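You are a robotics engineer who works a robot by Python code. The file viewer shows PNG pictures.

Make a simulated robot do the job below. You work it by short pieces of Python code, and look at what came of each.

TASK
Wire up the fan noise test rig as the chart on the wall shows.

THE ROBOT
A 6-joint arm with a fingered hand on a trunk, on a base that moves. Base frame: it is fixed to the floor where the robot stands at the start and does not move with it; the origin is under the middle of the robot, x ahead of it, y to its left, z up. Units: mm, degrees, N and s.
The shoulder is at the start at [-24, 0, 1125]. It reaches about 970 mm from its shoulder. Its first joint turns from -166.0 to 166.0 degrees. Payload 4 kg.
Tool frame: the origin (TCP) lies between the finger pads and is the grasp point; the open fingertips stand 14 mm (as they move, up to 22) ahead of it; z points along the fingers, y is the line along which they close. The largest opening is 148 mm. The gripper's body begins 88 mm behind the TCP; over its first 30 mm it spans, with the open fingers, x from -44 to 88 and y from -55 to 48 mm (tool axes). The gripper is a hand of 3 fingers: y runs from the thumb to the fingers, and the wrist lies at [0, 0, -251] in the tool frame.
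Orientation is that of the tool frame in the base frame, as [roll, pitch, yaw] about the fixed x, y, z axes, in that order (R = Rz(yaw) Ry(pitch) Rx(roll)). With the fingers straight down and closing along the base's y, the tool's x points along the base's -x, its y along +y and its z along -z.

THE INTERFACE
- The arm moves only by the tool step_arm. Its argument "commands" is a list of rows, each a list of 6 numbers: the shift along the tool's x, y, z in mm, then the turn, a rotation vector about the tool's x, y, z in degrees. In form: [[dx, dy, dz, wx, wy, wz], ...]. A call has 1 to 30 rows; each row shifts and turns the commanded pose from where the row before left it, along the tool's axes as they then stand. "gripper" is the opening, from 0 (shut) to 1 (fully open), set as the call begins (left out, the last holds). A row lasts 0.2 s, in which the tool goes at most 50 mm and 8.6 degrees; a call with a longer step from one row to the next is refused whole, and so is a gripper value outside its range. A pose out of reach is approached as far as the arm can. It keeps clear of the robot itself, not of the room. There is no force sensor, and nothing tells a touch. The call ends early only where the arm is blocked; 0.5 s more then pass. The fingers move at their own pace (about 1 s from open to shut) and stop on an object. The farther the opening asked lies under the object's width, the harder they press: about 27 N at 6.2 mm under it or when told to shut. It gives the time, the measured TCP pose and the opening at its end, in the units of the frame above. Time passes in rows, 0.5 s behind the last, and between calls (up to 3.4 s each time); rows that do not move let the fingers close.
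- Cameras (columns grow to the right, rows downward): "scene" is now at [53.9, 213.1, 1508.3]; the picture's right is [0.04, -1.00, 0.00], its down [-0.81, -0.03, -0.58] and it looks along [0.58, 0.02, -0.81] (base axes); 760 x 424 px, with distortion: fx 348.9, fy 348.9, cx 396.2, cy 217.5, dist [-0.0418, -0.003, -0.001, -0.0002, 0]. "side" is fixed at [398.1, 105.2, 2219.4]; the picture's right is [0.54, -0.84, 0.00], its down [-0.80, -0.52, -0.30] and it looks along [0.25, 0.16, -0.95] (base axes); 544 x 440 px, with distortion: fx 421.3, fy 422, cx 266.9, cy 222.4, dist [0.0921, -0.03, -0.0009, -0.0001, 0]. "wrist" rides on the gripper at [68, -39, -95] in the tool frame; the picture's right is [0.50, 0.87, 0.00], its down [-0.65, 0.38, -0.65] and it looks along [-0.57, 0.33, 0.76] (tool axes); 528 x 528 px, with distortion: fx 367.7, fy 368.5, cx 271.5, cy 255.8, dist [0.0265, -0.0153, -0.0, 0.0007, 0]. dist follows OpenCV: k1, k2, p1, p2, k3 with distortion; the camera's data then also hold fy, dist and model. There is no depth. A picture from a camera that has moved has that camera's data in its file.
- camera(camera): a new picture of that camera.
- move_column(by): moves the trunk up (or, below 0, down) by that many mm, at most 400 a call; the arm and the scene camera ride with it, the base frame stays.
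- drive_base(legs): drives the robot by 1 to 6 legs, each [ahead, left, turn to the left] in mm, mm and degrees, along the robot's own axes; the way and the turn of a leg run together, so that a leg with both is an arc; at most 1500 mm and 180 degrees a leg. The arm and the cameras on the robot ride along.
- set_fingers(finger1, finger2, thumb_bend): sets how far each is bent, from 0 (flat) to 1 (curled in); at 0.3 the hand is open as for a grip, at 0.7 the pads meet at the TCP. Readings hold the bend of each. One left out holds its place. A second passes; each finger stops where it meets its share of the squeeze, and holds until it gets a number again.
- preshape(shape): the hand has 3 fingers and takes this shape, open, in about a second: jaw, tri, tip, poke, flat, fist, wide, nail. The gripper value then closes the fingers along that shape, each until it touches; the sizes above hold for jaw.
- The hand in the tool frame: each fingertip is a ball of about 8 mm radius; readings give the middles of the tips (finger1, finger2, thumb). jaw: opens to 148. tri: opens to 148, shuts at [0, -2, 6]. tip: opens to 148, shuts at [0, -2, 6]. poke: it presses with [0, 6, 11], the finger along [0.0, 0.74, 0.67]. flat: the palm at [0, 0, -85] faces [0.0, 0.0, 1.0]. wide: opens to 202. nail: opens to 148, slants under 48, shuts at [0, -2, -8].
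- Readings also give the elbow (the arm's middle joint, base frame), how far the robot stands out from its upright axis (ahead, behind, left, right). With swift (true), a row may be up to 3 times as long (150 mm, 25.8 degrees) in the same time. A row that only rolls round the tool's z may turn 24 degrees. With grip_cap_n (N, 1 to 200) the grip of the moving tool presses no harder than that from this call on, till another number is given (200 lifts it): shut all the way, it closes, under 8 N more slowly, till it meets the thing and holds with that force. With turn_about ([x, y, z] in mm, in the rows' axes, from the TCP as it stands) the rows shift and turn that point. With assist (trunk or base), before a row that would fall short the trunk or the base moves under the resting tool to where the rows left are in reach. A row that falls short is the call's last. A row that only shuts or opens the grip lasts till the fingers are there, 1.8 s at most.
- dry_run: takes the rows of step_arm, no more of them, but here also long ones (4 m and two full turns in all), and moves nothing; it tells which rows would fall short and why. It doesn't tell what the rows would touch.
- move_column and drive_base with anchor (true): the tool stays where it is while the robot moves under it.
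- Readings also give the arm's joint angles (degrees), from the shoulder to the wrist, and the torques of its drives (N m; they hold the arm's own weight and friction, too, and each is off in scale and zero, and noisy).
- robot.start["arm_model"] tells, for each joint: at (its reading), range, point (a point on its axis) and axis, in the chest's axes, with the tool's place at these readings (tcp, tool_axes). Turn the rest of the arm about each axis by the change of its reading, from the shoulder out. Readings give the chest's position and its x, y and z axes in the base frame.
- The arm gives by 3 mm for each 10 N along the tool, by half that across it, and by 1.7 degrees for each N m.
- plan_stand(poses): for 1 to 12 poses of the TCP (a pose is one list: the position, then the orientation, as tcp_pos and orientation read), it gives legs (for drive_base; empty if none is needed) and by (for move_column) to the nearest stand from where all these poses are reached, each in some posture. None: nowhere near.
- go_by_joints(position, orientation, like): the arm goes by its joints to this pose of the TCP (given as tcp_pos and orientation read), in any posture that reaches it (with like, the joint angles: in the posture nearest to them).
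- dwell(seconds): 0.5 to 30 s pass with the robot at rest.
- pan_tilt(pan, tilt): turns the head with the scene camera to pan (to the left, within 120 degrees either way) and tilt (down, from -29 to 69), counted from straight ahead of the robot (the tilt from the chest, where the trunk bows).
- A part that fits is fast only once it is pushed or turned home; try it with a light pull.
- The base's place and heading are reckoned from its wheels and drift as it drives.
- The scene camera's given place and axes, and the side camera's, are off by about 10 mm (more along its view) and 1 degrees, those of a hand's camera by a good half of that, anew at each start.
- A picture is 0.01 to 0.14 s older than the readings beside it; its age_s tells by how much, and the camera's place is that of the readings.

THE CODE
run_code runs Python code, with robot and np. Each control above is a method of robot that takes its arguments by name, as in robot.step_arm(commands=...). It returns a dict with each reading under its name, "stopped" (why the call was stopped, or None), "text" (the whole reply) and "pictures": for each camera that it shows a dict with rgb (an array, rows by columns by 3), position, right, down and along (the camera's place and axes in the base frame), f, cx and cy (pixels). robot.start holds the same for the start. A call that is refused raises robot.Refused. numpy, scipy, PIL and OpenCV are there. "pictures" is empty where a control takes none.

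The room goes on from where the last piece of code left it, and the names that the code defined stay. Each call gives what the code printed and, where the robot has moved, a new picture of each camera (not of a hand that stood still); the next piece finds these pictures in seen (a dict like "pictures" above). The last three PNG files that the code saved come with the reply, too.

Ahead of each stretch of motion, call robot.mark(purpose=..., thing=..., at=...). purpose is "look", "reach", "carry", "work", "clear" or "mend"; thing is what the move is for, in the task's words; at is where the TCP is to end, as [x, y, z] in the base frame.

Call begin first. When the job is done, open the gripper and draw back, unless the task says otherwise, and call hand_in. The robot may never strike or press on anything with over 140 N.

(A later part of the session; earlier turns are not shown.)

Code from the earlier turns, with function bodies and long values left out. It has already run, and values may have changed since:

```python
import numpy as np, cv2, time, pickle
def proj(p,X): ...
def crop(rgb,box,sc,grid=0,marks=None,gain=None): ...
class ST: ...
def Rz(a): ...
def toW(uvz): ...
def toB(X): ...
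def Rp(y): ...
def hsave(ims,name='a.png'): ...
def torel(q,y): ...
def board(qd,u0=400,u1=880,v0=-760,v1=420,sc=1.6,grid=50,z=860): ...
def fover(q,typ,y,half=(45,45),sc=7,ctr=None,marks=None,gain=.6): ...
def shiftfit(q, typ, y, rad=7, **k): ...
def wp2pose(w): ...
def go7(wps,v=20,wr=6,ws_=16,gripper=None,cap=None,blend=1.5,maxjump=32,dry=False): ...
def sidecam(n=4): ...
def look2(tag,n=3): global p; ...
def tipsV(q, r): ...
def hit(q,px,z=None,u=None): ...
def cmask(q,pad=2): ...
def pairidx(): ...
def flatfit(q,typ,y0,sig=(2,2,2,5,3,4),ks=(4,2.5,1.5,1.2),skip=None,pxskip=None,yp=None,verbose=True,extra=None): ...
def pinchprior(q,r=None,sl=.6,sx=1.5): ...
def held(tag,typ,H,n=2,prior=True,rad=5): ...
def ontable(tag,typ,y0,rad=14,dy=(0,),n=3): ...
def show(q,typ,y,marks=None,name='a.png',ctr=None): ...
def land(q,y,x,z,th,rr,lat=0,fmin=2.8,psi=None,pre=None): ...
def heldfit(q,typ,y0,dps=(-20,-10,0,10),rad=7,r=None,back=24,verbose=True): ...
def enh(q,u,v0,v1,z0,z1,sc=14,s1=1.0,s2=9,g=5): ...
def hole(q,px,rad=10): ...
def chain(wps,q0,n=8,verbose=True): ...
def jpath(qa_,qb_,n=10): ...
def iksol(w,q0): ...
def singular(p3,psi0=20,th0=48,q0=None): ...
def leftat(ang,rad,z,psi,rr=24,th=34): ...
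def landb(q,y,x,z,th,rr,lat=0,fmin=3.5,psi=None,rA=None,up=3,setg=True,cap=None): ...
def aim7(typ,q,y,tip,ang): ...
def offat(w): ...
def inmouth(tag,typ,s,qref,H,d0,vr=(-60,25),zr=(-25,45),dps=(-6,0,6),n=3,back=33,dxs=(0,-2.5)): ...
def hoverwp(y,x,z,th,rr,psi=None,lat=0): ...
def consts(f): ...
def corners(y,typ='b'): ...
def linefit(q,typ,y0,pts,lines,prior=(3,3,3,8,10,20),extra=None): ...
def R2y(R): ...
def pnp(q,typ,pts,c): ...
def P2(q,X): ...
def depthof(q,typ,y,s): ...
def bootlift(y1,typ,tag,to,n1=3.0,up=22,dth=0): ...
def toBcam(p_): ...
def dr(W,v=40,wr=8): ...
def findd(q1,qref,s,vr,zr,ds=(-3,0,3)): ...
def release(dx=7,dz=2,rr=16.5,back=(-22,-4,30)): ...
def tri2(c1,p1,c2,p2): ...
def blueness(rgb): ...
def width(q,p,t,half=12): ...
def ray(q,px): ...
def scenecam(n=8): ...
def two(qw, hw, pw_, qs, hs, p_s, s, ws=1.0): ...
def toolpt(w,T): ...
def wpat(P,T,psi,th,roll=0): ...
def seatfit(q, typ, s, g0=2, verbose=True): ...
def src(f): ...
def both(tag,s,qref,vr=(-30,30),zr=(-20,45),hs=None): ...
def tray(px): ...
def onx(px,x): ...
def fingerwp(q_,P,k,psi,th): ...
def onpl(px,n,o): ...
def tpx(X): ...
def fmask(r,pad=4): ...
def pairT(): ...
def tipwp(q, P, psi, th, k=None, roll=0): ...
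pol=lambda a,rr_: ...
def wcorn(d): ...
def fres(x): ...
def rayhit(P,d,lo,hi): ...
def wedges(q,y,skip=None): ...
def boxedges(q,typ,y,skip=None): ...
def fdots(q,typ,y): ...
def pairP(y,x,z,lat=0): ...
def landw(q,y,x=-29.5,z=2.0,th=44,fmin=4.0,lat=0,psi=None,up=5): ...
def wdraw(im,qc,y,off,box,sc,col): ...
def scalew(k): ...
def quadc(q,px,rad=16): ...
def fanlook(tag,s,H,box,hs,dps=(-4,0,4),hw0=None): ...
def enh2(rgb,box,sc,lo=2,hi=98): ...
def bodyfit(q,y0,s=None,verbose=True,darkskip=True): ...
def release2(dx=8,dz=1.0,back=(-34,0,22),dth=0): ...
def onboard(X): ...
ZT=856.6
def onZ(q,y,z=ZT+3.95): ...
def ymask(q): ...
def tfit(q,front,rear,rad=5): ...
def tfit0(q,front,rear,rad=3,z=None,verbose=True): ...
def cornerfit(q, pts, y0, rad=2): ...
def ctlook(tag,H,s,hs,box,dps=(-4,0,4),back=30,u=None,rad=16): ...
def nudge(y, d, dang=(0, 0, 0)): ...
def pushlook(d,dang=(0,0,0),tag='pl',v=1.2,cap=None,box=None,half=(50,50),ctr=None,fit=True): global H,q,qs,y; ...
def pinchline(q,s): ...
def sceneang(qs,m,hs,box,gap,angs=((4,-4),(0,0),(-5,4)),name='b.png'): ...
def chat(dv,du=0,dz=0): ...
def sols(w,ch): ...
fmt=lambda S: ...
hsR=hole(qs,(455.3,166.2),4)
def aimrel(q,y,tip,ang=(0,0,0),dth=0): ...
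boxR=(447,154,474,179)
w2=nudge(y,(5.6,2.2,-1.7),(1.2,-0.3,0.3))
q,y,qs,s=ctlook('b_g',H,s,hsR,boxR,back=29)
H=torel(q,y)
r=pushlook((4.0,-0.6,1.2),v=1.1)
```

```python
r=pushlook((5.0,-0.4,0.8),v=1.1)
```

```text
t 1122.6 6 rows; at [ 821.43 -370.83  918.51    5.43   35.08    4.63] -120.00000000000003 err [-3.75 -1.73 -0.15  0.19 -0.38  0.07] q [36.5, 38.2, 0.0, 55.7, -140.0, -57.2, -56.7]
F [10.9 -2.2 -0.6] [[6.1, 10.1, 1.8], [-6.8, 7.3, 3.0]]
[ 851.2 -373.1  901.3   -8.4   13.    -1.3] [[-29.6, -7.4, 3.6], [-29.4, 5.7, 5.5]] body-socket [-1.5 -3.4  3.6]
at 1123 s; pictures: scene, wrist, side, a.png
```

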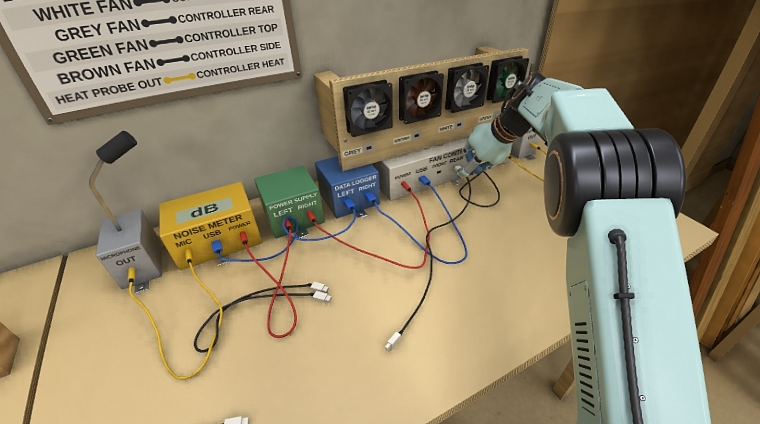

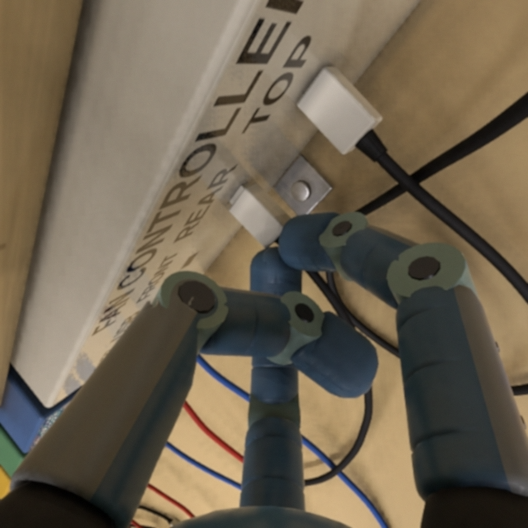

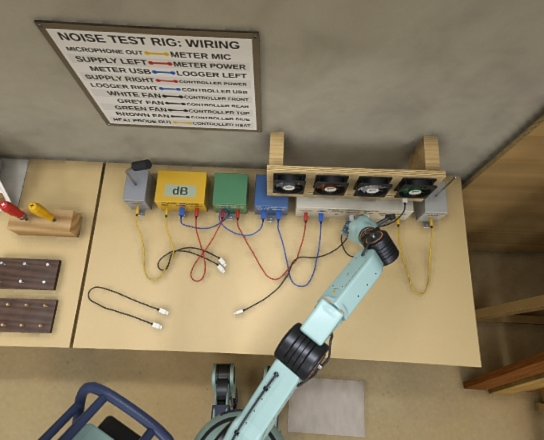

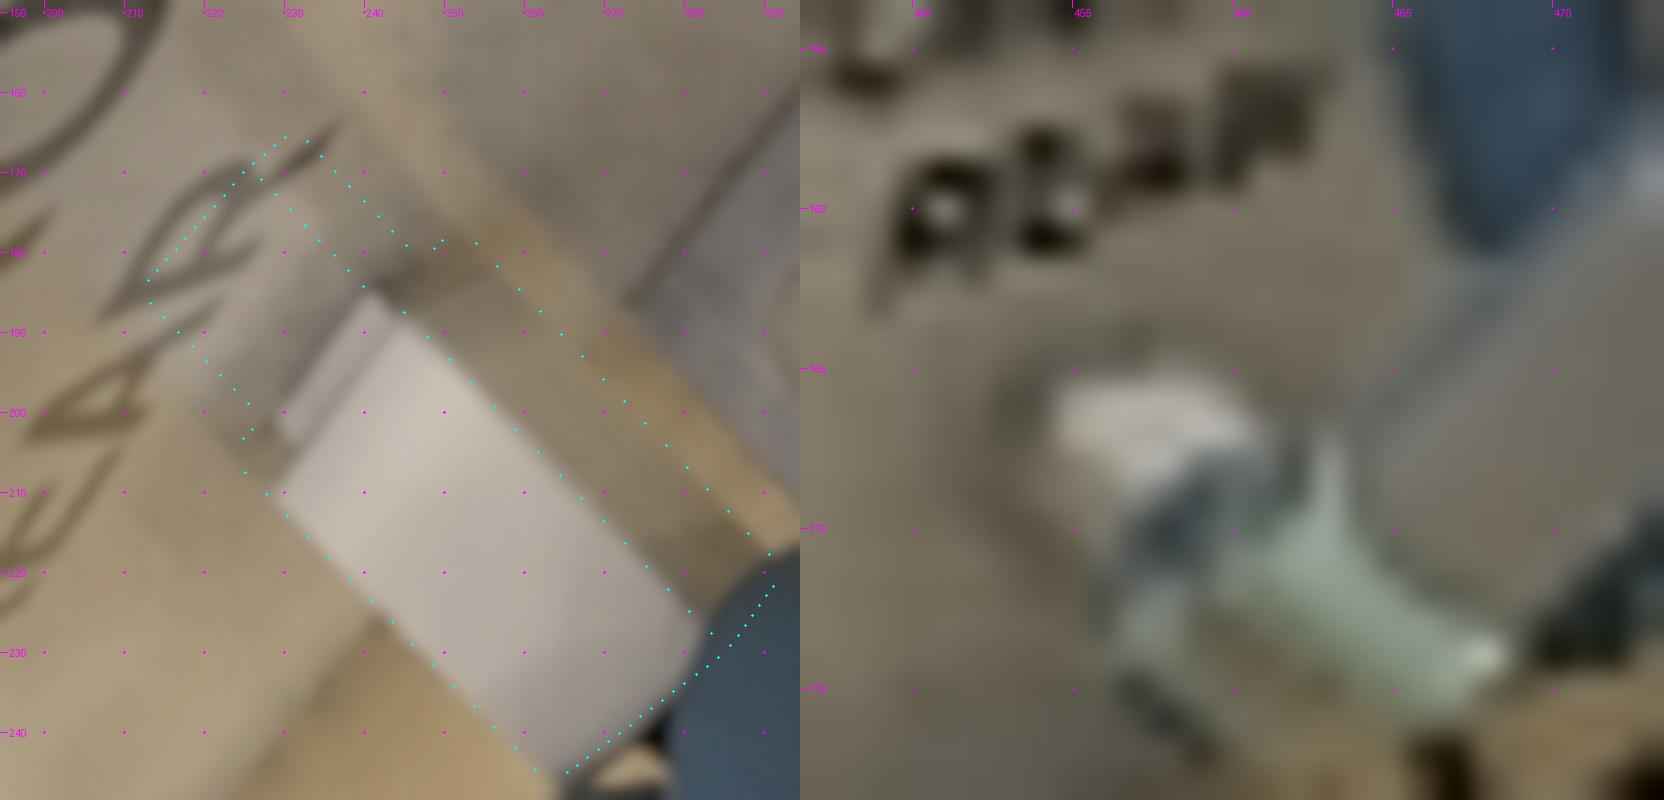

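```python
r=pushlook((4.6,0,0.4),v=1.1,fit=False); q0=q
```

```text
t 1123.9 6 rows; at [ 826.03 -370.83  918.91    5.43   35.08    4.63] -120.00000000000003 err [-5.34 -0.6   0.46  0.19 -0.48  0.07] q [36.3, 38.8, 0.0, 54.2, -140.6, -57.8, -55.9]
F [14.2 -2.6 -0.5] [[5.0, 11.1, 1.9], [-7.6, 8.8, 2.9]]
at 1124 s; pictures: scene, wrist, side, a.png
```

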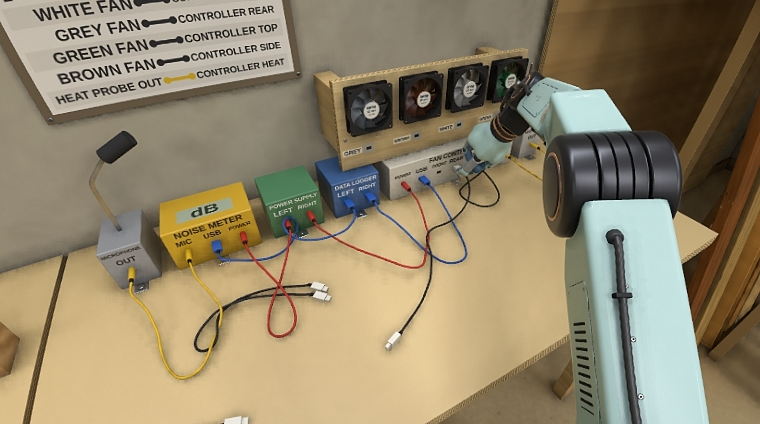

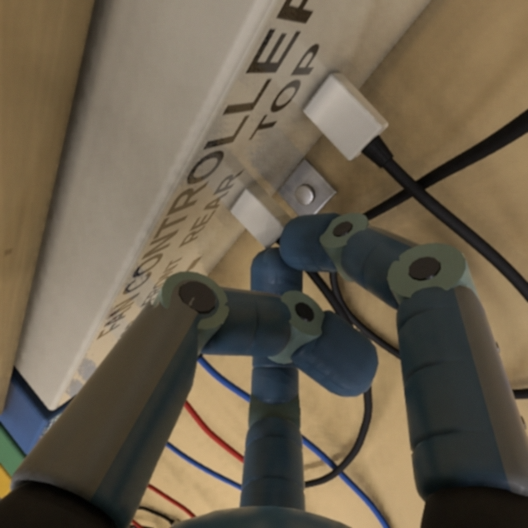

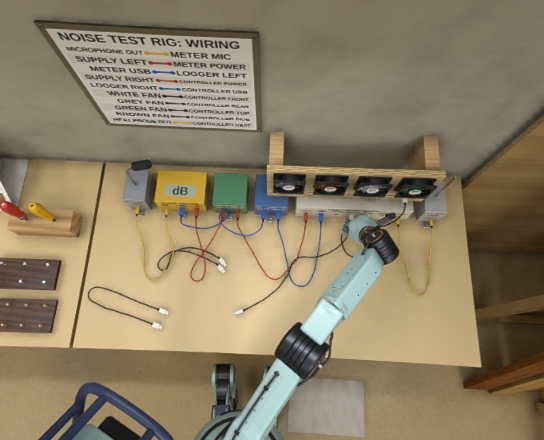

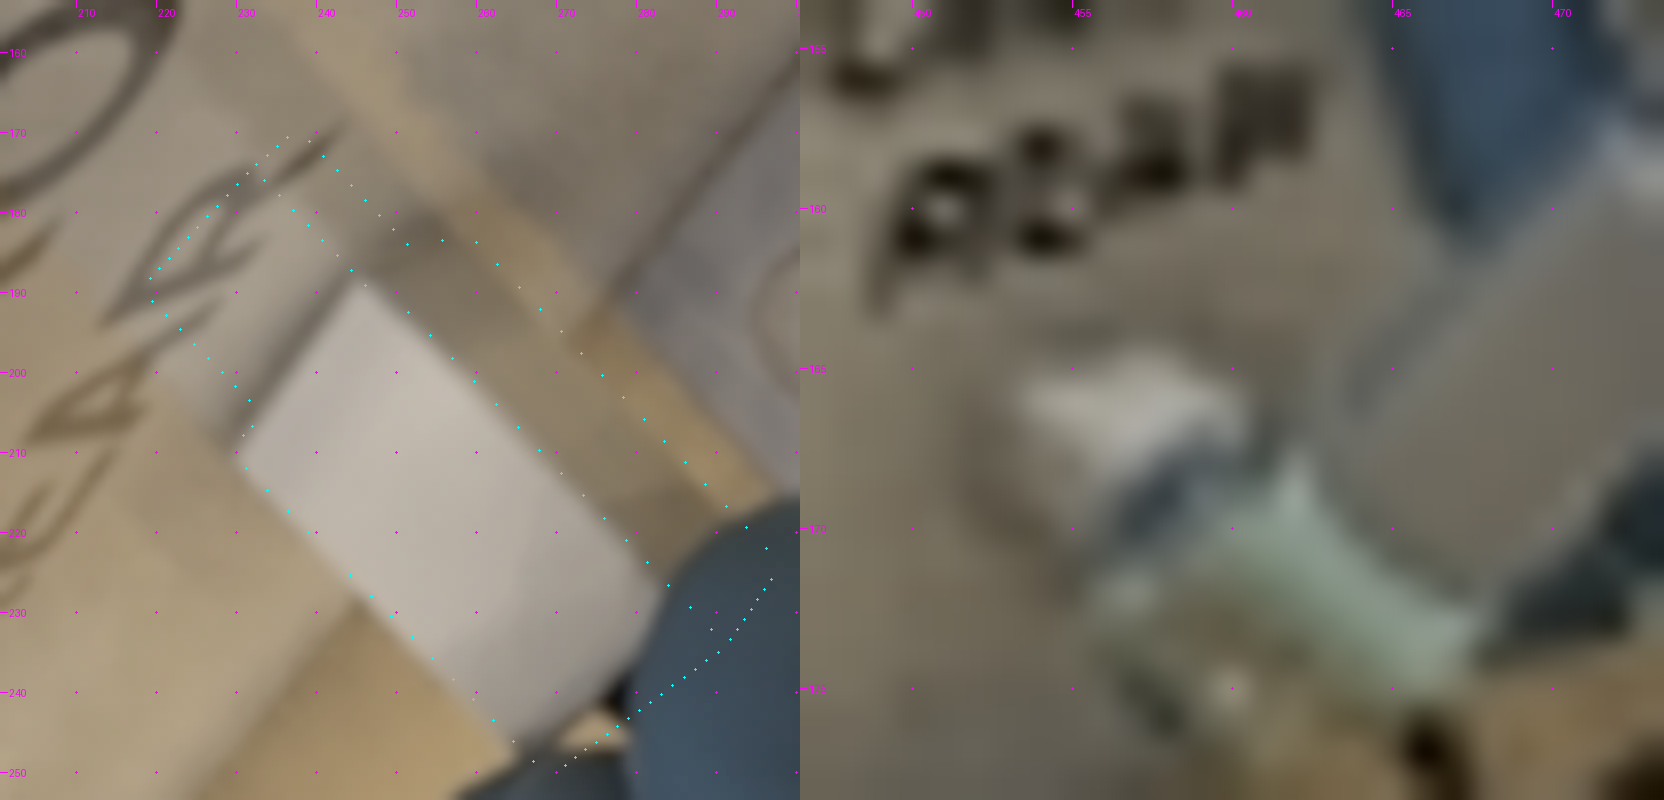

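```python
r=pushlook((2.0,0,0),v=1.0,fit=False)
hsave([crop(q0['rgb'],(200,155,290,255),8,grid=10,gain=.8),crop(q['rgb'],(200,155,290,255),8,grid=10,gain=.8)],'a.png')
```

```text
t 1124.6 3 rows; at [ 828.03 -370.83  918.91    5.43   35.08    4.63] -120.00000000000003 err [-6.86 -0.77  0.66  0.19 -0.48  0.07] q [36.3, 39.0, 0.0, 53.8, -140.7, -58.0, -55.7]
F [16. -3. -1.] [[5.0, 11.1, 1.9], [-7.8, 9.4, 3.3]]
at 1125 s; pictures: scene, wrist, side, a.png
```

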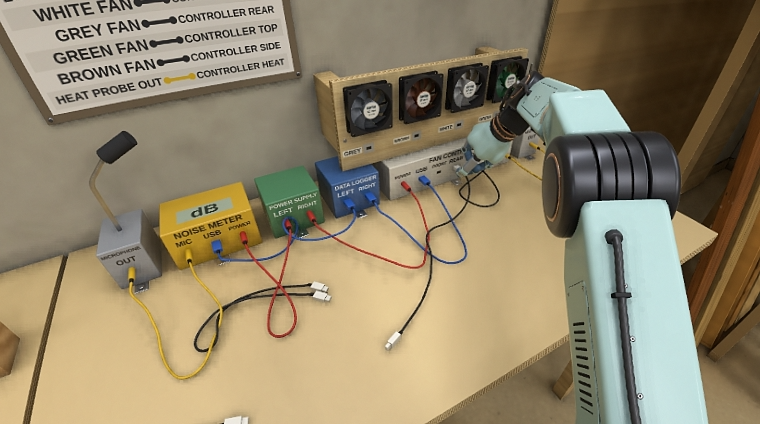

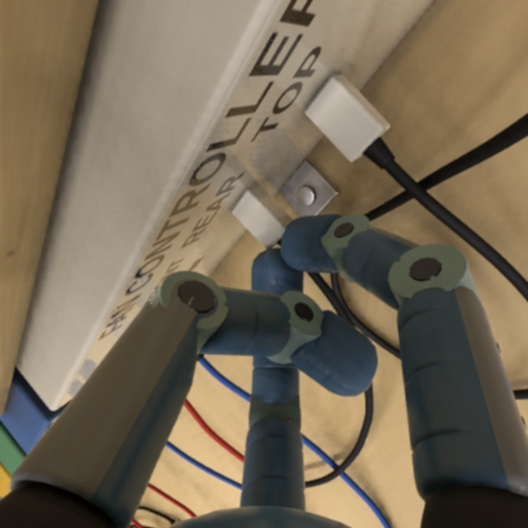

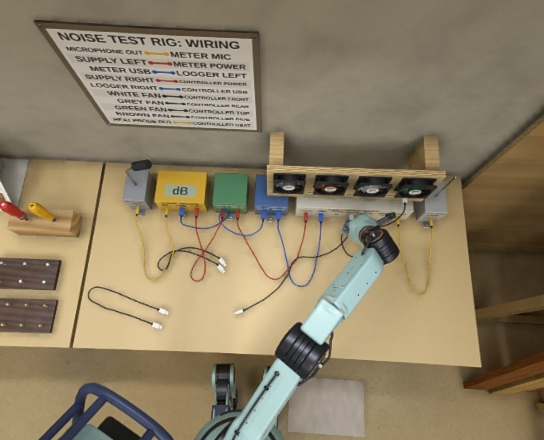

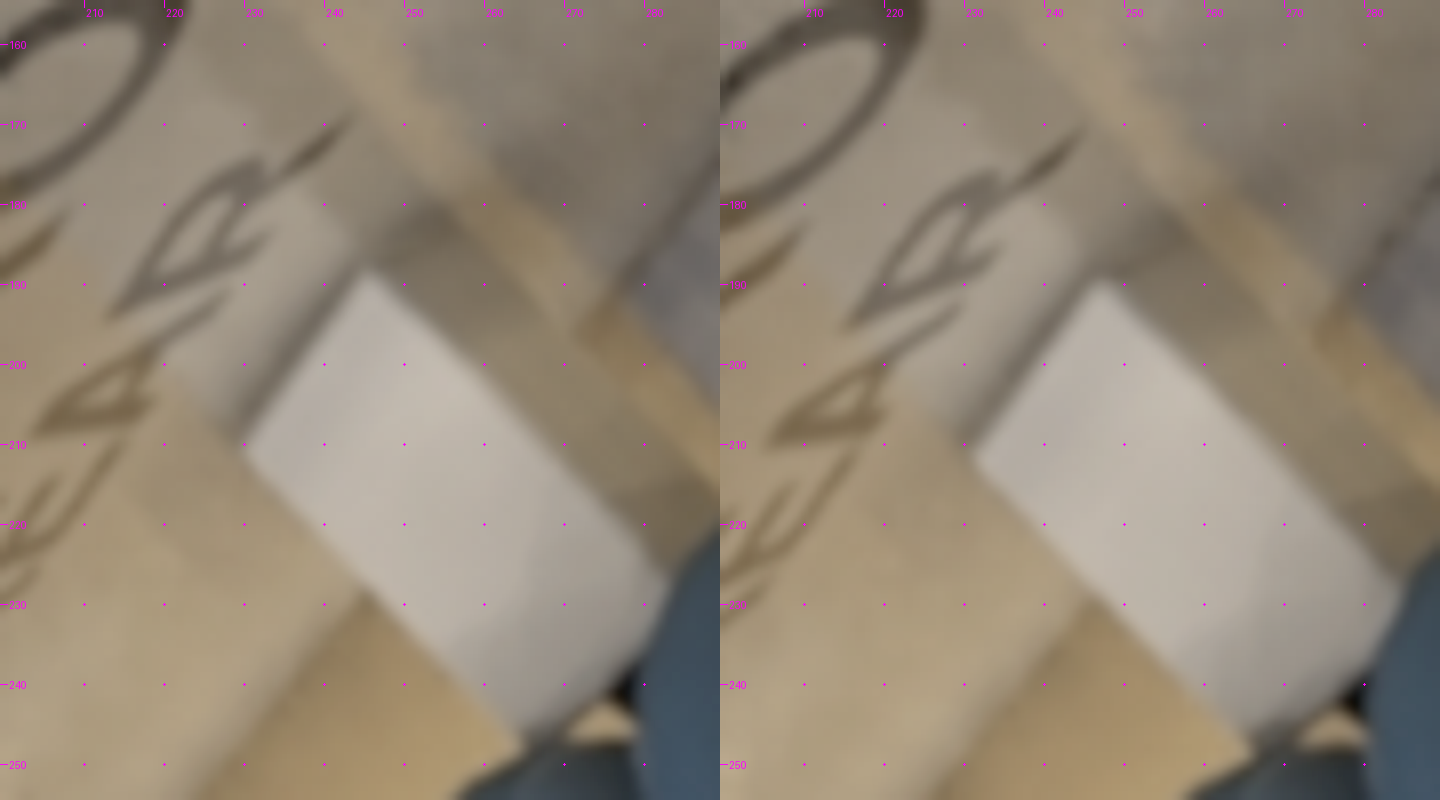

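```python
r=release2(dx=9.5,dz=0.8,back=(-42,0,32))
q=look2('b_h',5); qs=scenecam(8); qd=sidecam(8)
hsave([crop(q['rgb'],(130,0,350,220),4,grid=0,gain=.8),crop(qs['rgb'],(370,310,420,365),16,grid=0,gain=1.0)],'a.png')
board(qd,470,620,-120,60,6,10).save('b.png')
```

```text
t 1126.1 5 rows; at [ 818.53 -370.83  918.11    5.43   35.08    4.63] -120.00000000000003 err [-1.5  -0.4  -1.97 -0.01 -0.18 -0.03] q [36.5, 37.8, 0.0, 56.6, -139.5, -56.6, -57.3]
[ 2.28 -0.67 -0.16] [[7.2, 7.0, 1.4], [-7.3, 4.5, 2.2]]
[[13.1, 8.1, 6.1], [-13.5, 7.8, 5.4], [-0.9, 26.6, -42.7]]
t 1129.5 9 rows; at [ 776.53 -370.83  950.11    5.43   35.08    4.63] -120.00000000000003 err [-0.49  0.38  0.12 -0.01 -0.08 -0.03] q [39.6, 30.4, 0.0, 65.4, -137.7, -57.4, -61.1]
at 1130 s; pictures: scene, wrist, side, a.png, b.png
```

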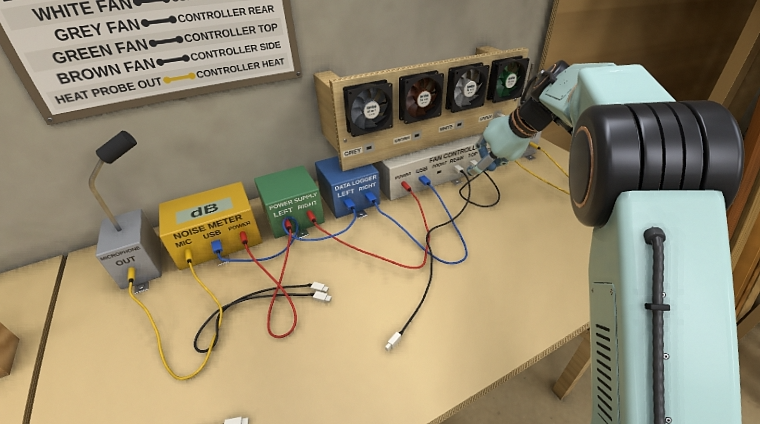

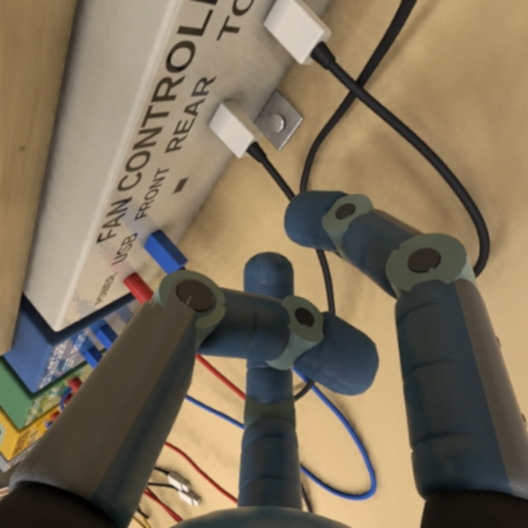

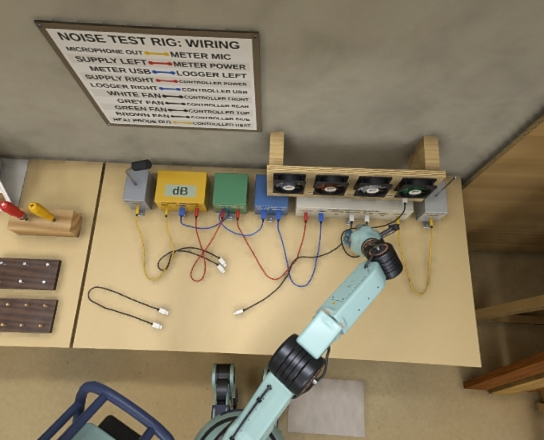

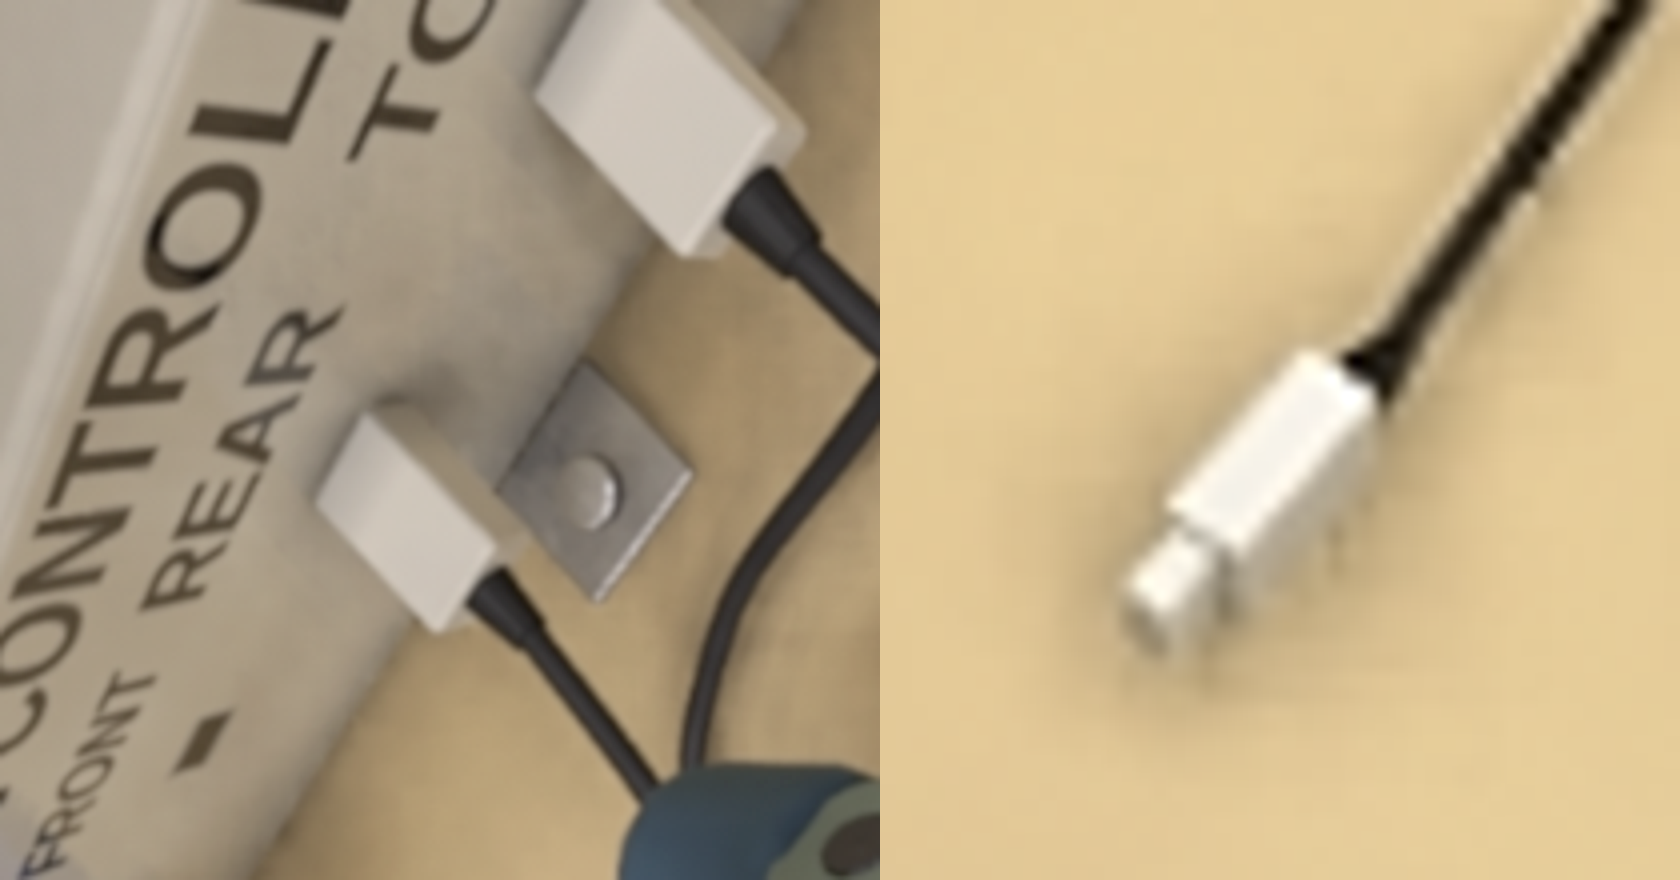

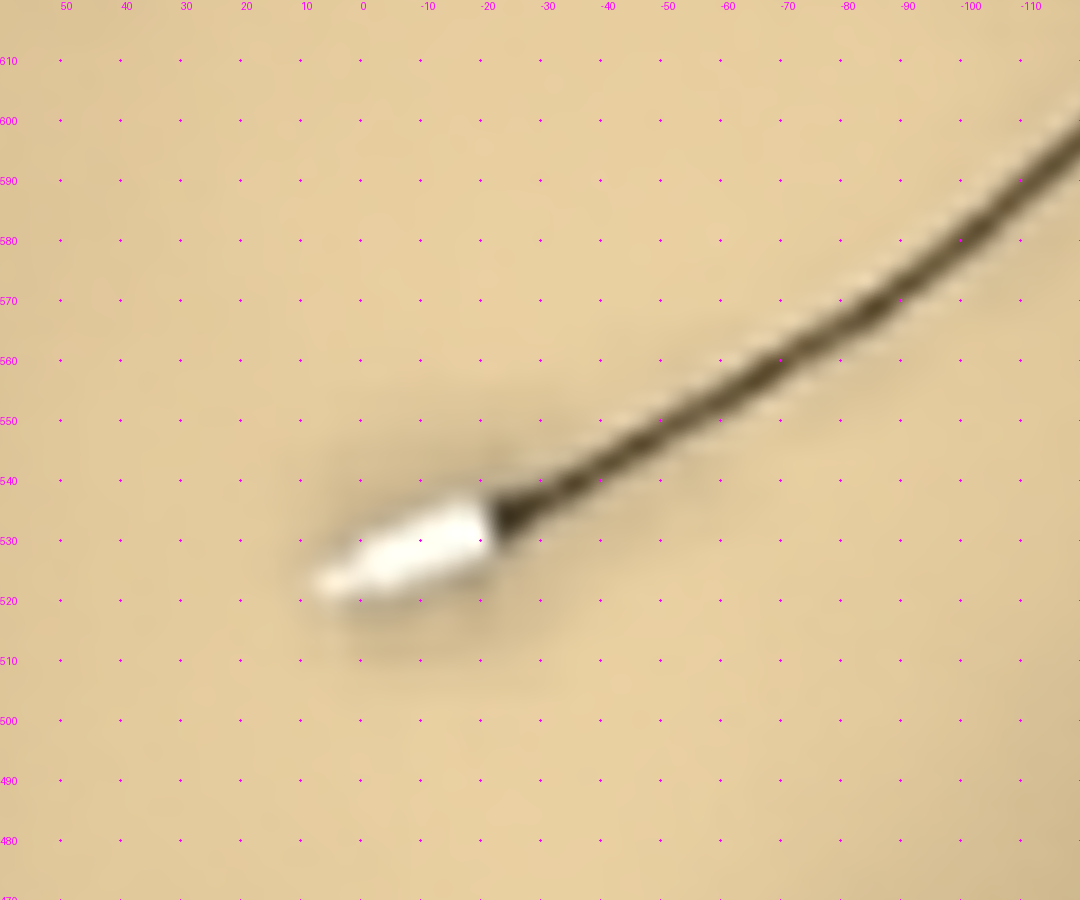

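```python
def camat(w,q=None):
    q=globals()['q'] if q is None else q
    p0,R0=wp2pose(ST.w); p1,R1=wp2pose(np.array(w,float)); Rb=Rz(-ST.ang); M=Rb@R1@R0.T@Rb.T; o=dict(q)
    o['position']=toB(p1)+M@(q['position']-toB(p0))
    for k in ('right','down','along'): o[k]=M@q[k]
    return o
yP=np.r_[525.5-2,-1-8,ZT+7.2,114,0,0]
for lat,z in ((-34,10),(-34,25),(-20,25),(34,10)):
    w=tipwp(None,pairP(yP,-14,z,lat),114,44); c=camat(w); print(lat,z,np.round(w,1),np.round(proj(c,np.array([yP[:3]+Rp(yP)@[x,0,0] for x in (8,0,-22)]))).tolist())
wh=tipwp(None,pairP(yP,-16,22,-32),114,44)
W=[[720,-300,1000,30,42,0],[620,-130,975,80,44,0],wh]
go7(W,v=26,wr=8,dry=True); P=dr(W,26,8)
```

```text
-34 10 [564.  -16.8 893.8 114.   44.    0. ] [[228.0, 258.0], [238.0, 270.0], [267.0, 305.0]]
-34 25 [564.  -16.8 908.8 114.   44.    0. ] [[248.0, 251.0], [258.0, 263.0], [285.0, 296.0]]
-20 25 [551.2 -22.5 908.8 114.   44.    0. ] [[261.0, 232.0], [271.0, 244.0], [301.0, 278.0]]
34 10 [501.8 -44.5 893.8 114.   44.    0. ] [[306.0, 138.0], [320.0, 152.0], [362.0, 193.0]]
dry 19 0.0 7.9 [[40, 29, 68, -136, -58, -65], [41, 23, 75, -130, -62, -81], [43, 19, 80, -126, -69, -94], [42, 18, 83, -127, -75, -104], [40, 16, 87, -129, -81, -113], [37, 15, 90, -131, -86, -121], [33, 14, 93, -135, -89, -129], [28, 14, 96, -139, -89, -136], [22, 14, 99, -143, -88, -142], [17, 15, 100, -146, -87, -146]] [  17.   15.    0.  100. -146.  -87. -146.]
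19 [0.  7.8] q1 min 17.0 every row is in reach
at 1130 s; pictures: scene, wrist, side
```

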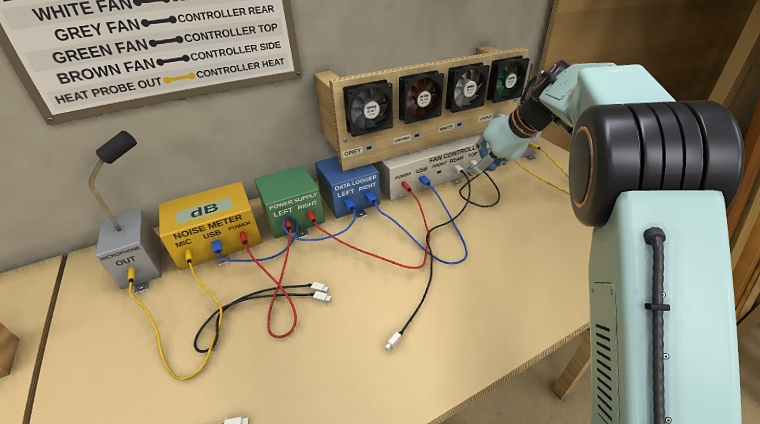

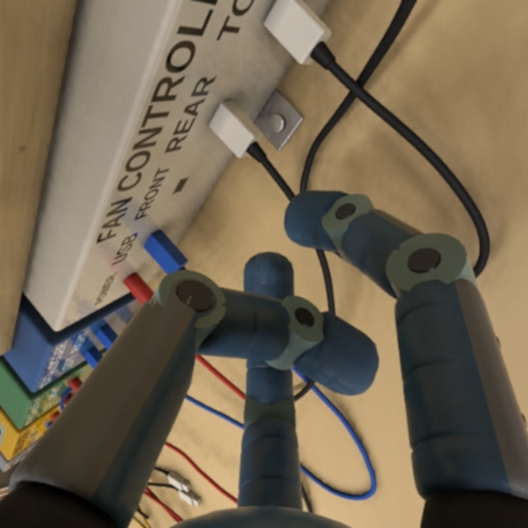

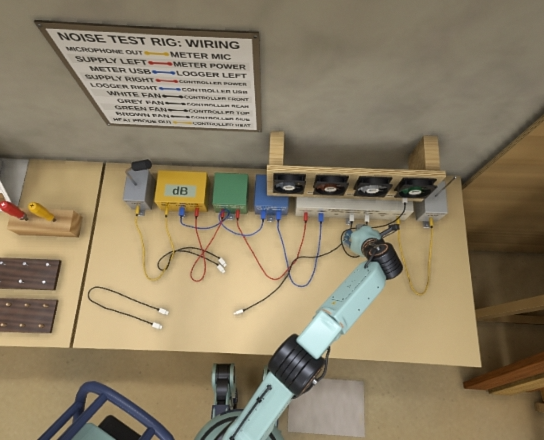

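```python
wh=tipwp(None,pairP(yP,-18,16,32),114,44)
robot.mark(purpose='reach',thing=ST.thing,at=list(np.round(toW(tipwp(None,pairP(yP,-29,0,-11),114,44)[:3]),0)))
W=[[720,-300,1000,30,42,0],[590,-150,970,80,44,0],wh+[3,-10,18,-4,0,0],wh]
r=go7(W,v=26,wr=8)
q=look2('b_i',4); hsave([crop(q['rgb'],(270,90,420,230),7,grid=10,gain=.9)],'a.png')
```

```text
t 1133.8 19 rows; at [505.29 -47.31 899.77 114.    44.     0.  ] -120.00000000000003 err [-2.1  -0.78 -1.4   0.02 -0.1  -0.2 ] q [23.4, 10.0, 0.0, 110.7, -148.4, -85.9, -153.6]
at 1134 s; pictures: scene, wrist, side, a.png
```

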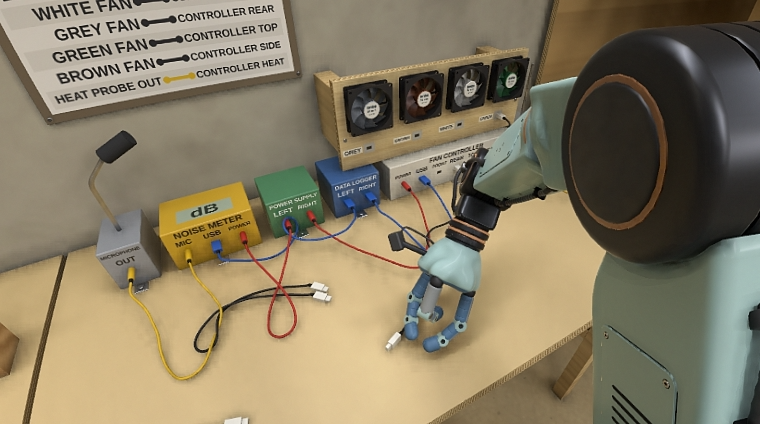

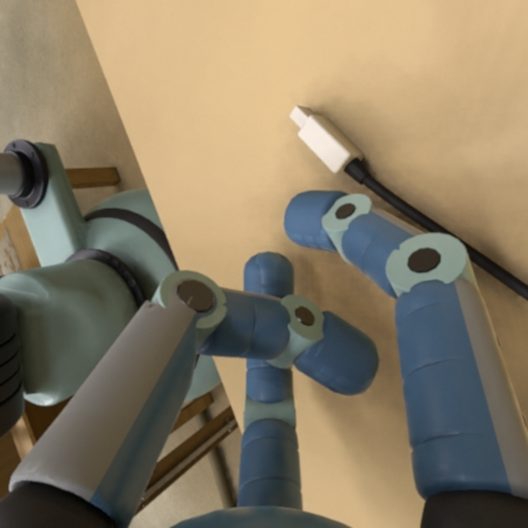

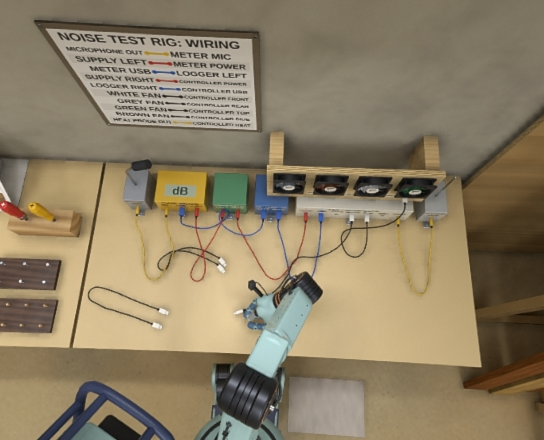

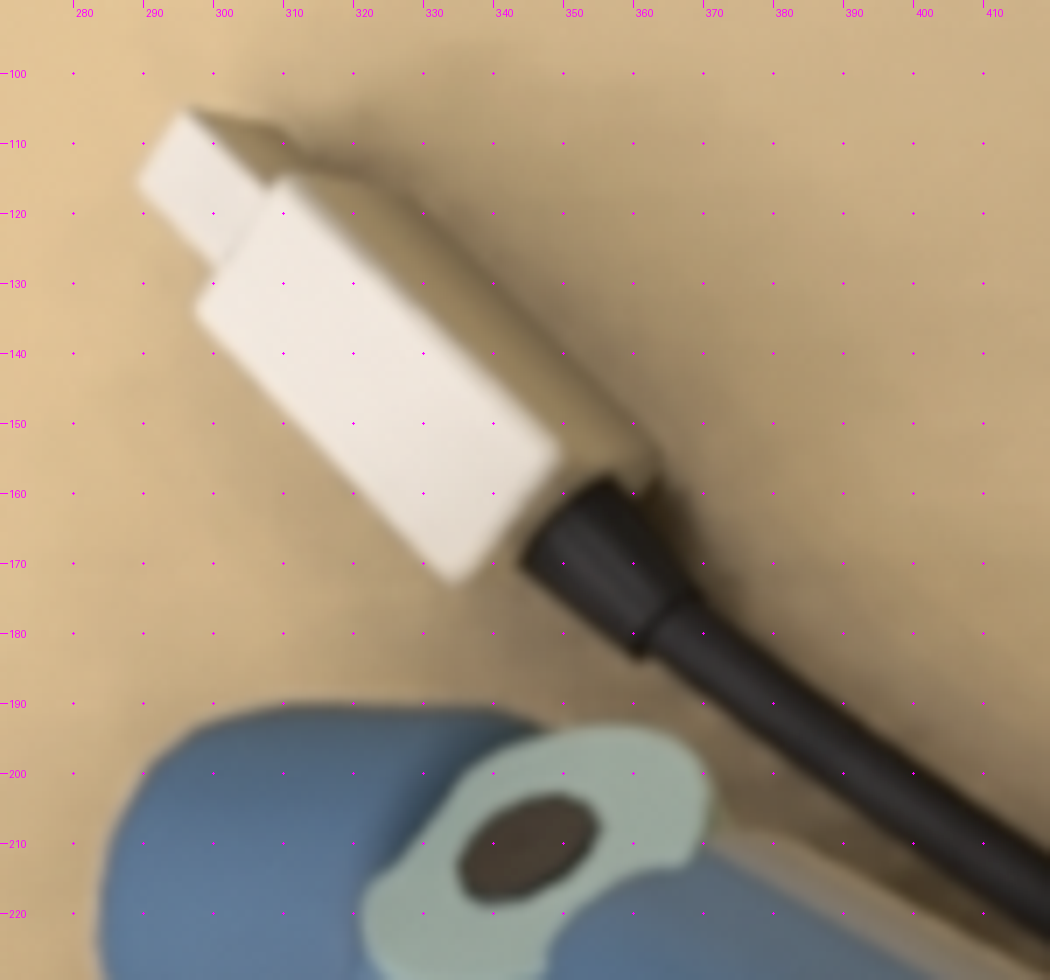

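```python
a_=hit(q,(303.5,124),z=ZT+14.4); b_=hit(q,(342,164),z=ZT+14.4); y0=np.r_[a_[:2],ZT+7.2,np.degrees(np.arctan2(*(a_-b_)[[1,0]])),0,90]; print(y0)
ye=shiftfit(q,'w',y0,rad=3,sig=(3,3,3,6,.7,1),pxskip=cmask(q)); print(np.round((tipsV(q,ST.r)-ye[:3])@Rz(ye[3]),1))
hsave([fover(q,'w',ye,half=(55,55),sc=7,gain=.9)],'a.png')
```

```text
[522.18  -1.02 863.8  111.76   0.    90.  ]
flat [527.15  -4.96 873.93 112.48  -1.15  90.73] +- [0.5  0.43 0.97 0.43 1.35 0.35] n 78 med 0.23
[[-21.9  24.7   5.5]
 [-22.5  51.8   6. ]
 [-67.9  37.6  23.1]]
at 1134 s; pictures: a.png
```

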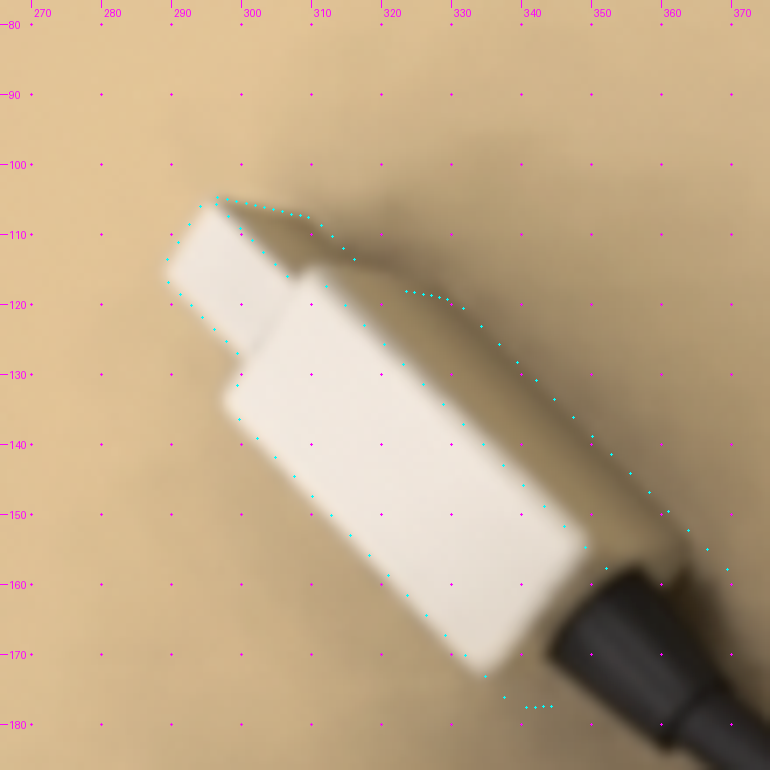

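```python
yq=y0.copy(); yq[5]=0; yq[2]=ZT
W=[tipwp(q,pairP(yq,-15,17.5,15),112,44,k=0),tipwp(q,pairP(yq,-14,17.0,1),112,44,k=0),tipwp(q,pairP(yq,-22,21,-12),112,44,k=0),tipwp(q,pairP(yq,-33,23,-10),112,44)]
r=go7(W,v=[5,3,6,6],wr=3,blend=1)
q=look2('b_j',4); hsave([crop(q['rgb'],(190,110,370,290),6,grid=10,gain=.9)],'a.png')
```

```text
t 1137.1 15 rows; at [548.36 -35.3  899.71 112.    44.     0.  ] -120.00000000000003 err [-1.83 -0.25 -0.96  0.12  0.1   0.  ] q [20.2, 13.8, 0.0, 104.1, -146.0, -86.2, -148.3]
at 1137 s; pictures: scene, wrist, side, a.png
```

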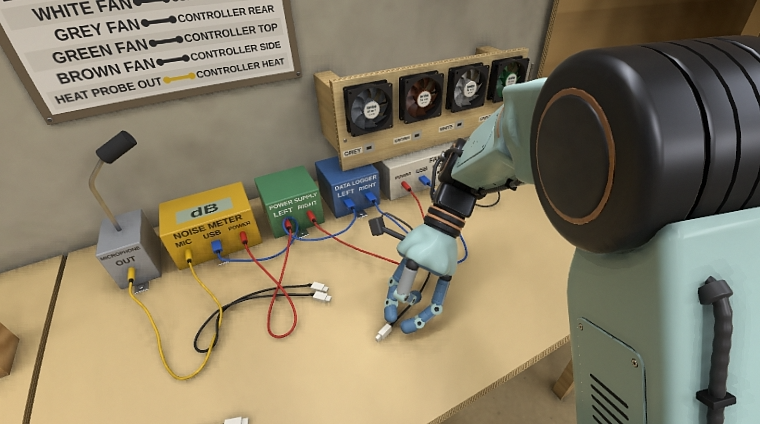

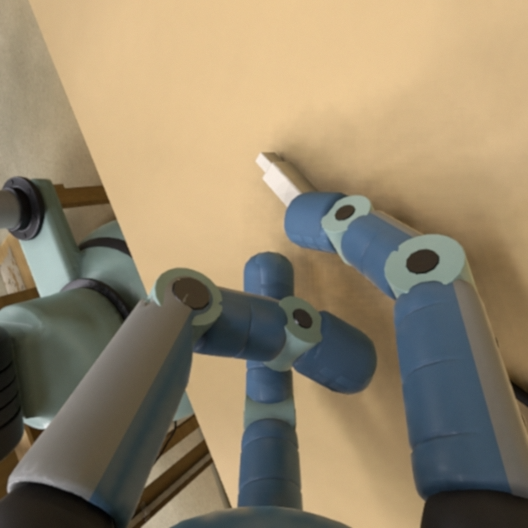

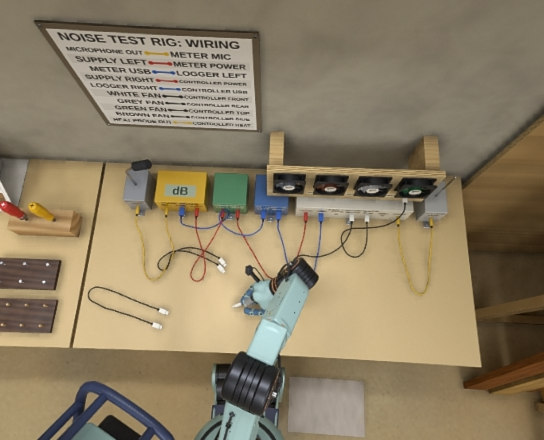

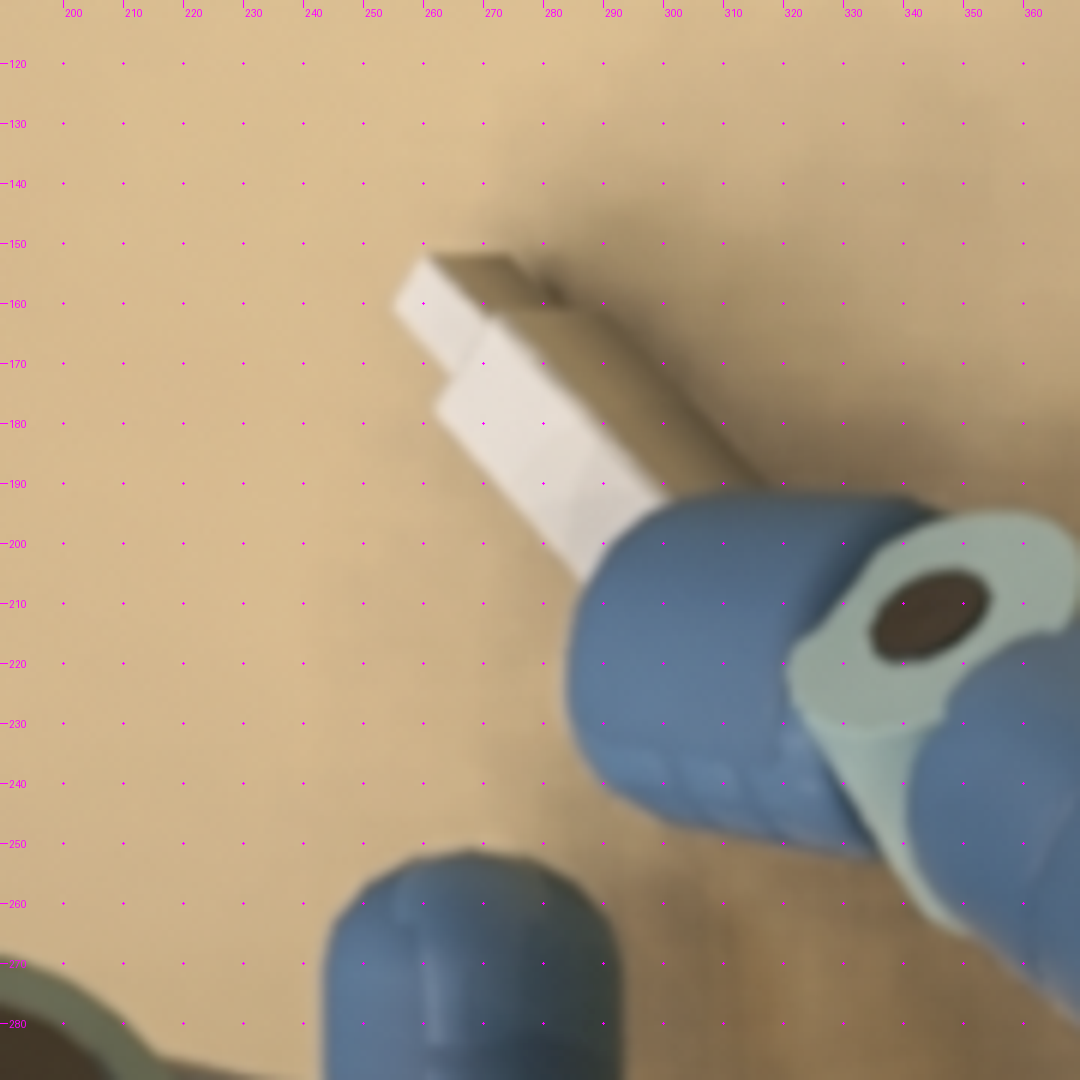

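```python
a_=hit(q,(266.5,170),z=ZT+14.4); b_=hit(q,(293.5,199),z=ZT+14.4); y2=np.r_[a_[:2],ZT+7.2,np.degrees(np.arctan2(*(a_-b_)[[1,0]])),0,90]; print(y2,(y2[:3]-y0[:3])@Rz(y0[3]))
print(np.round((tipsV(q,ST.r)-y2[:3])@Rz(y2[3]),1))
qs=scenecam(8); qd=sidecam(8)
hsave([crop(qs['rgb'],(360,170,520,360),6,grid=0,gain=1.0)],'a.png'); board(qd,470,880,-450,60,2.6,50).save('b.png')
```

```text
[544.13   6.43 863.8  111.52   0.    90.  ] [ -1.22 -23.14   0.  ]
[[-29.4  -0.9  15.4]
 [-29.8  25.1  16. ]
 [-74.5  10.8  32.9]]
at 1137 s; pictures: a.png, b.png
```

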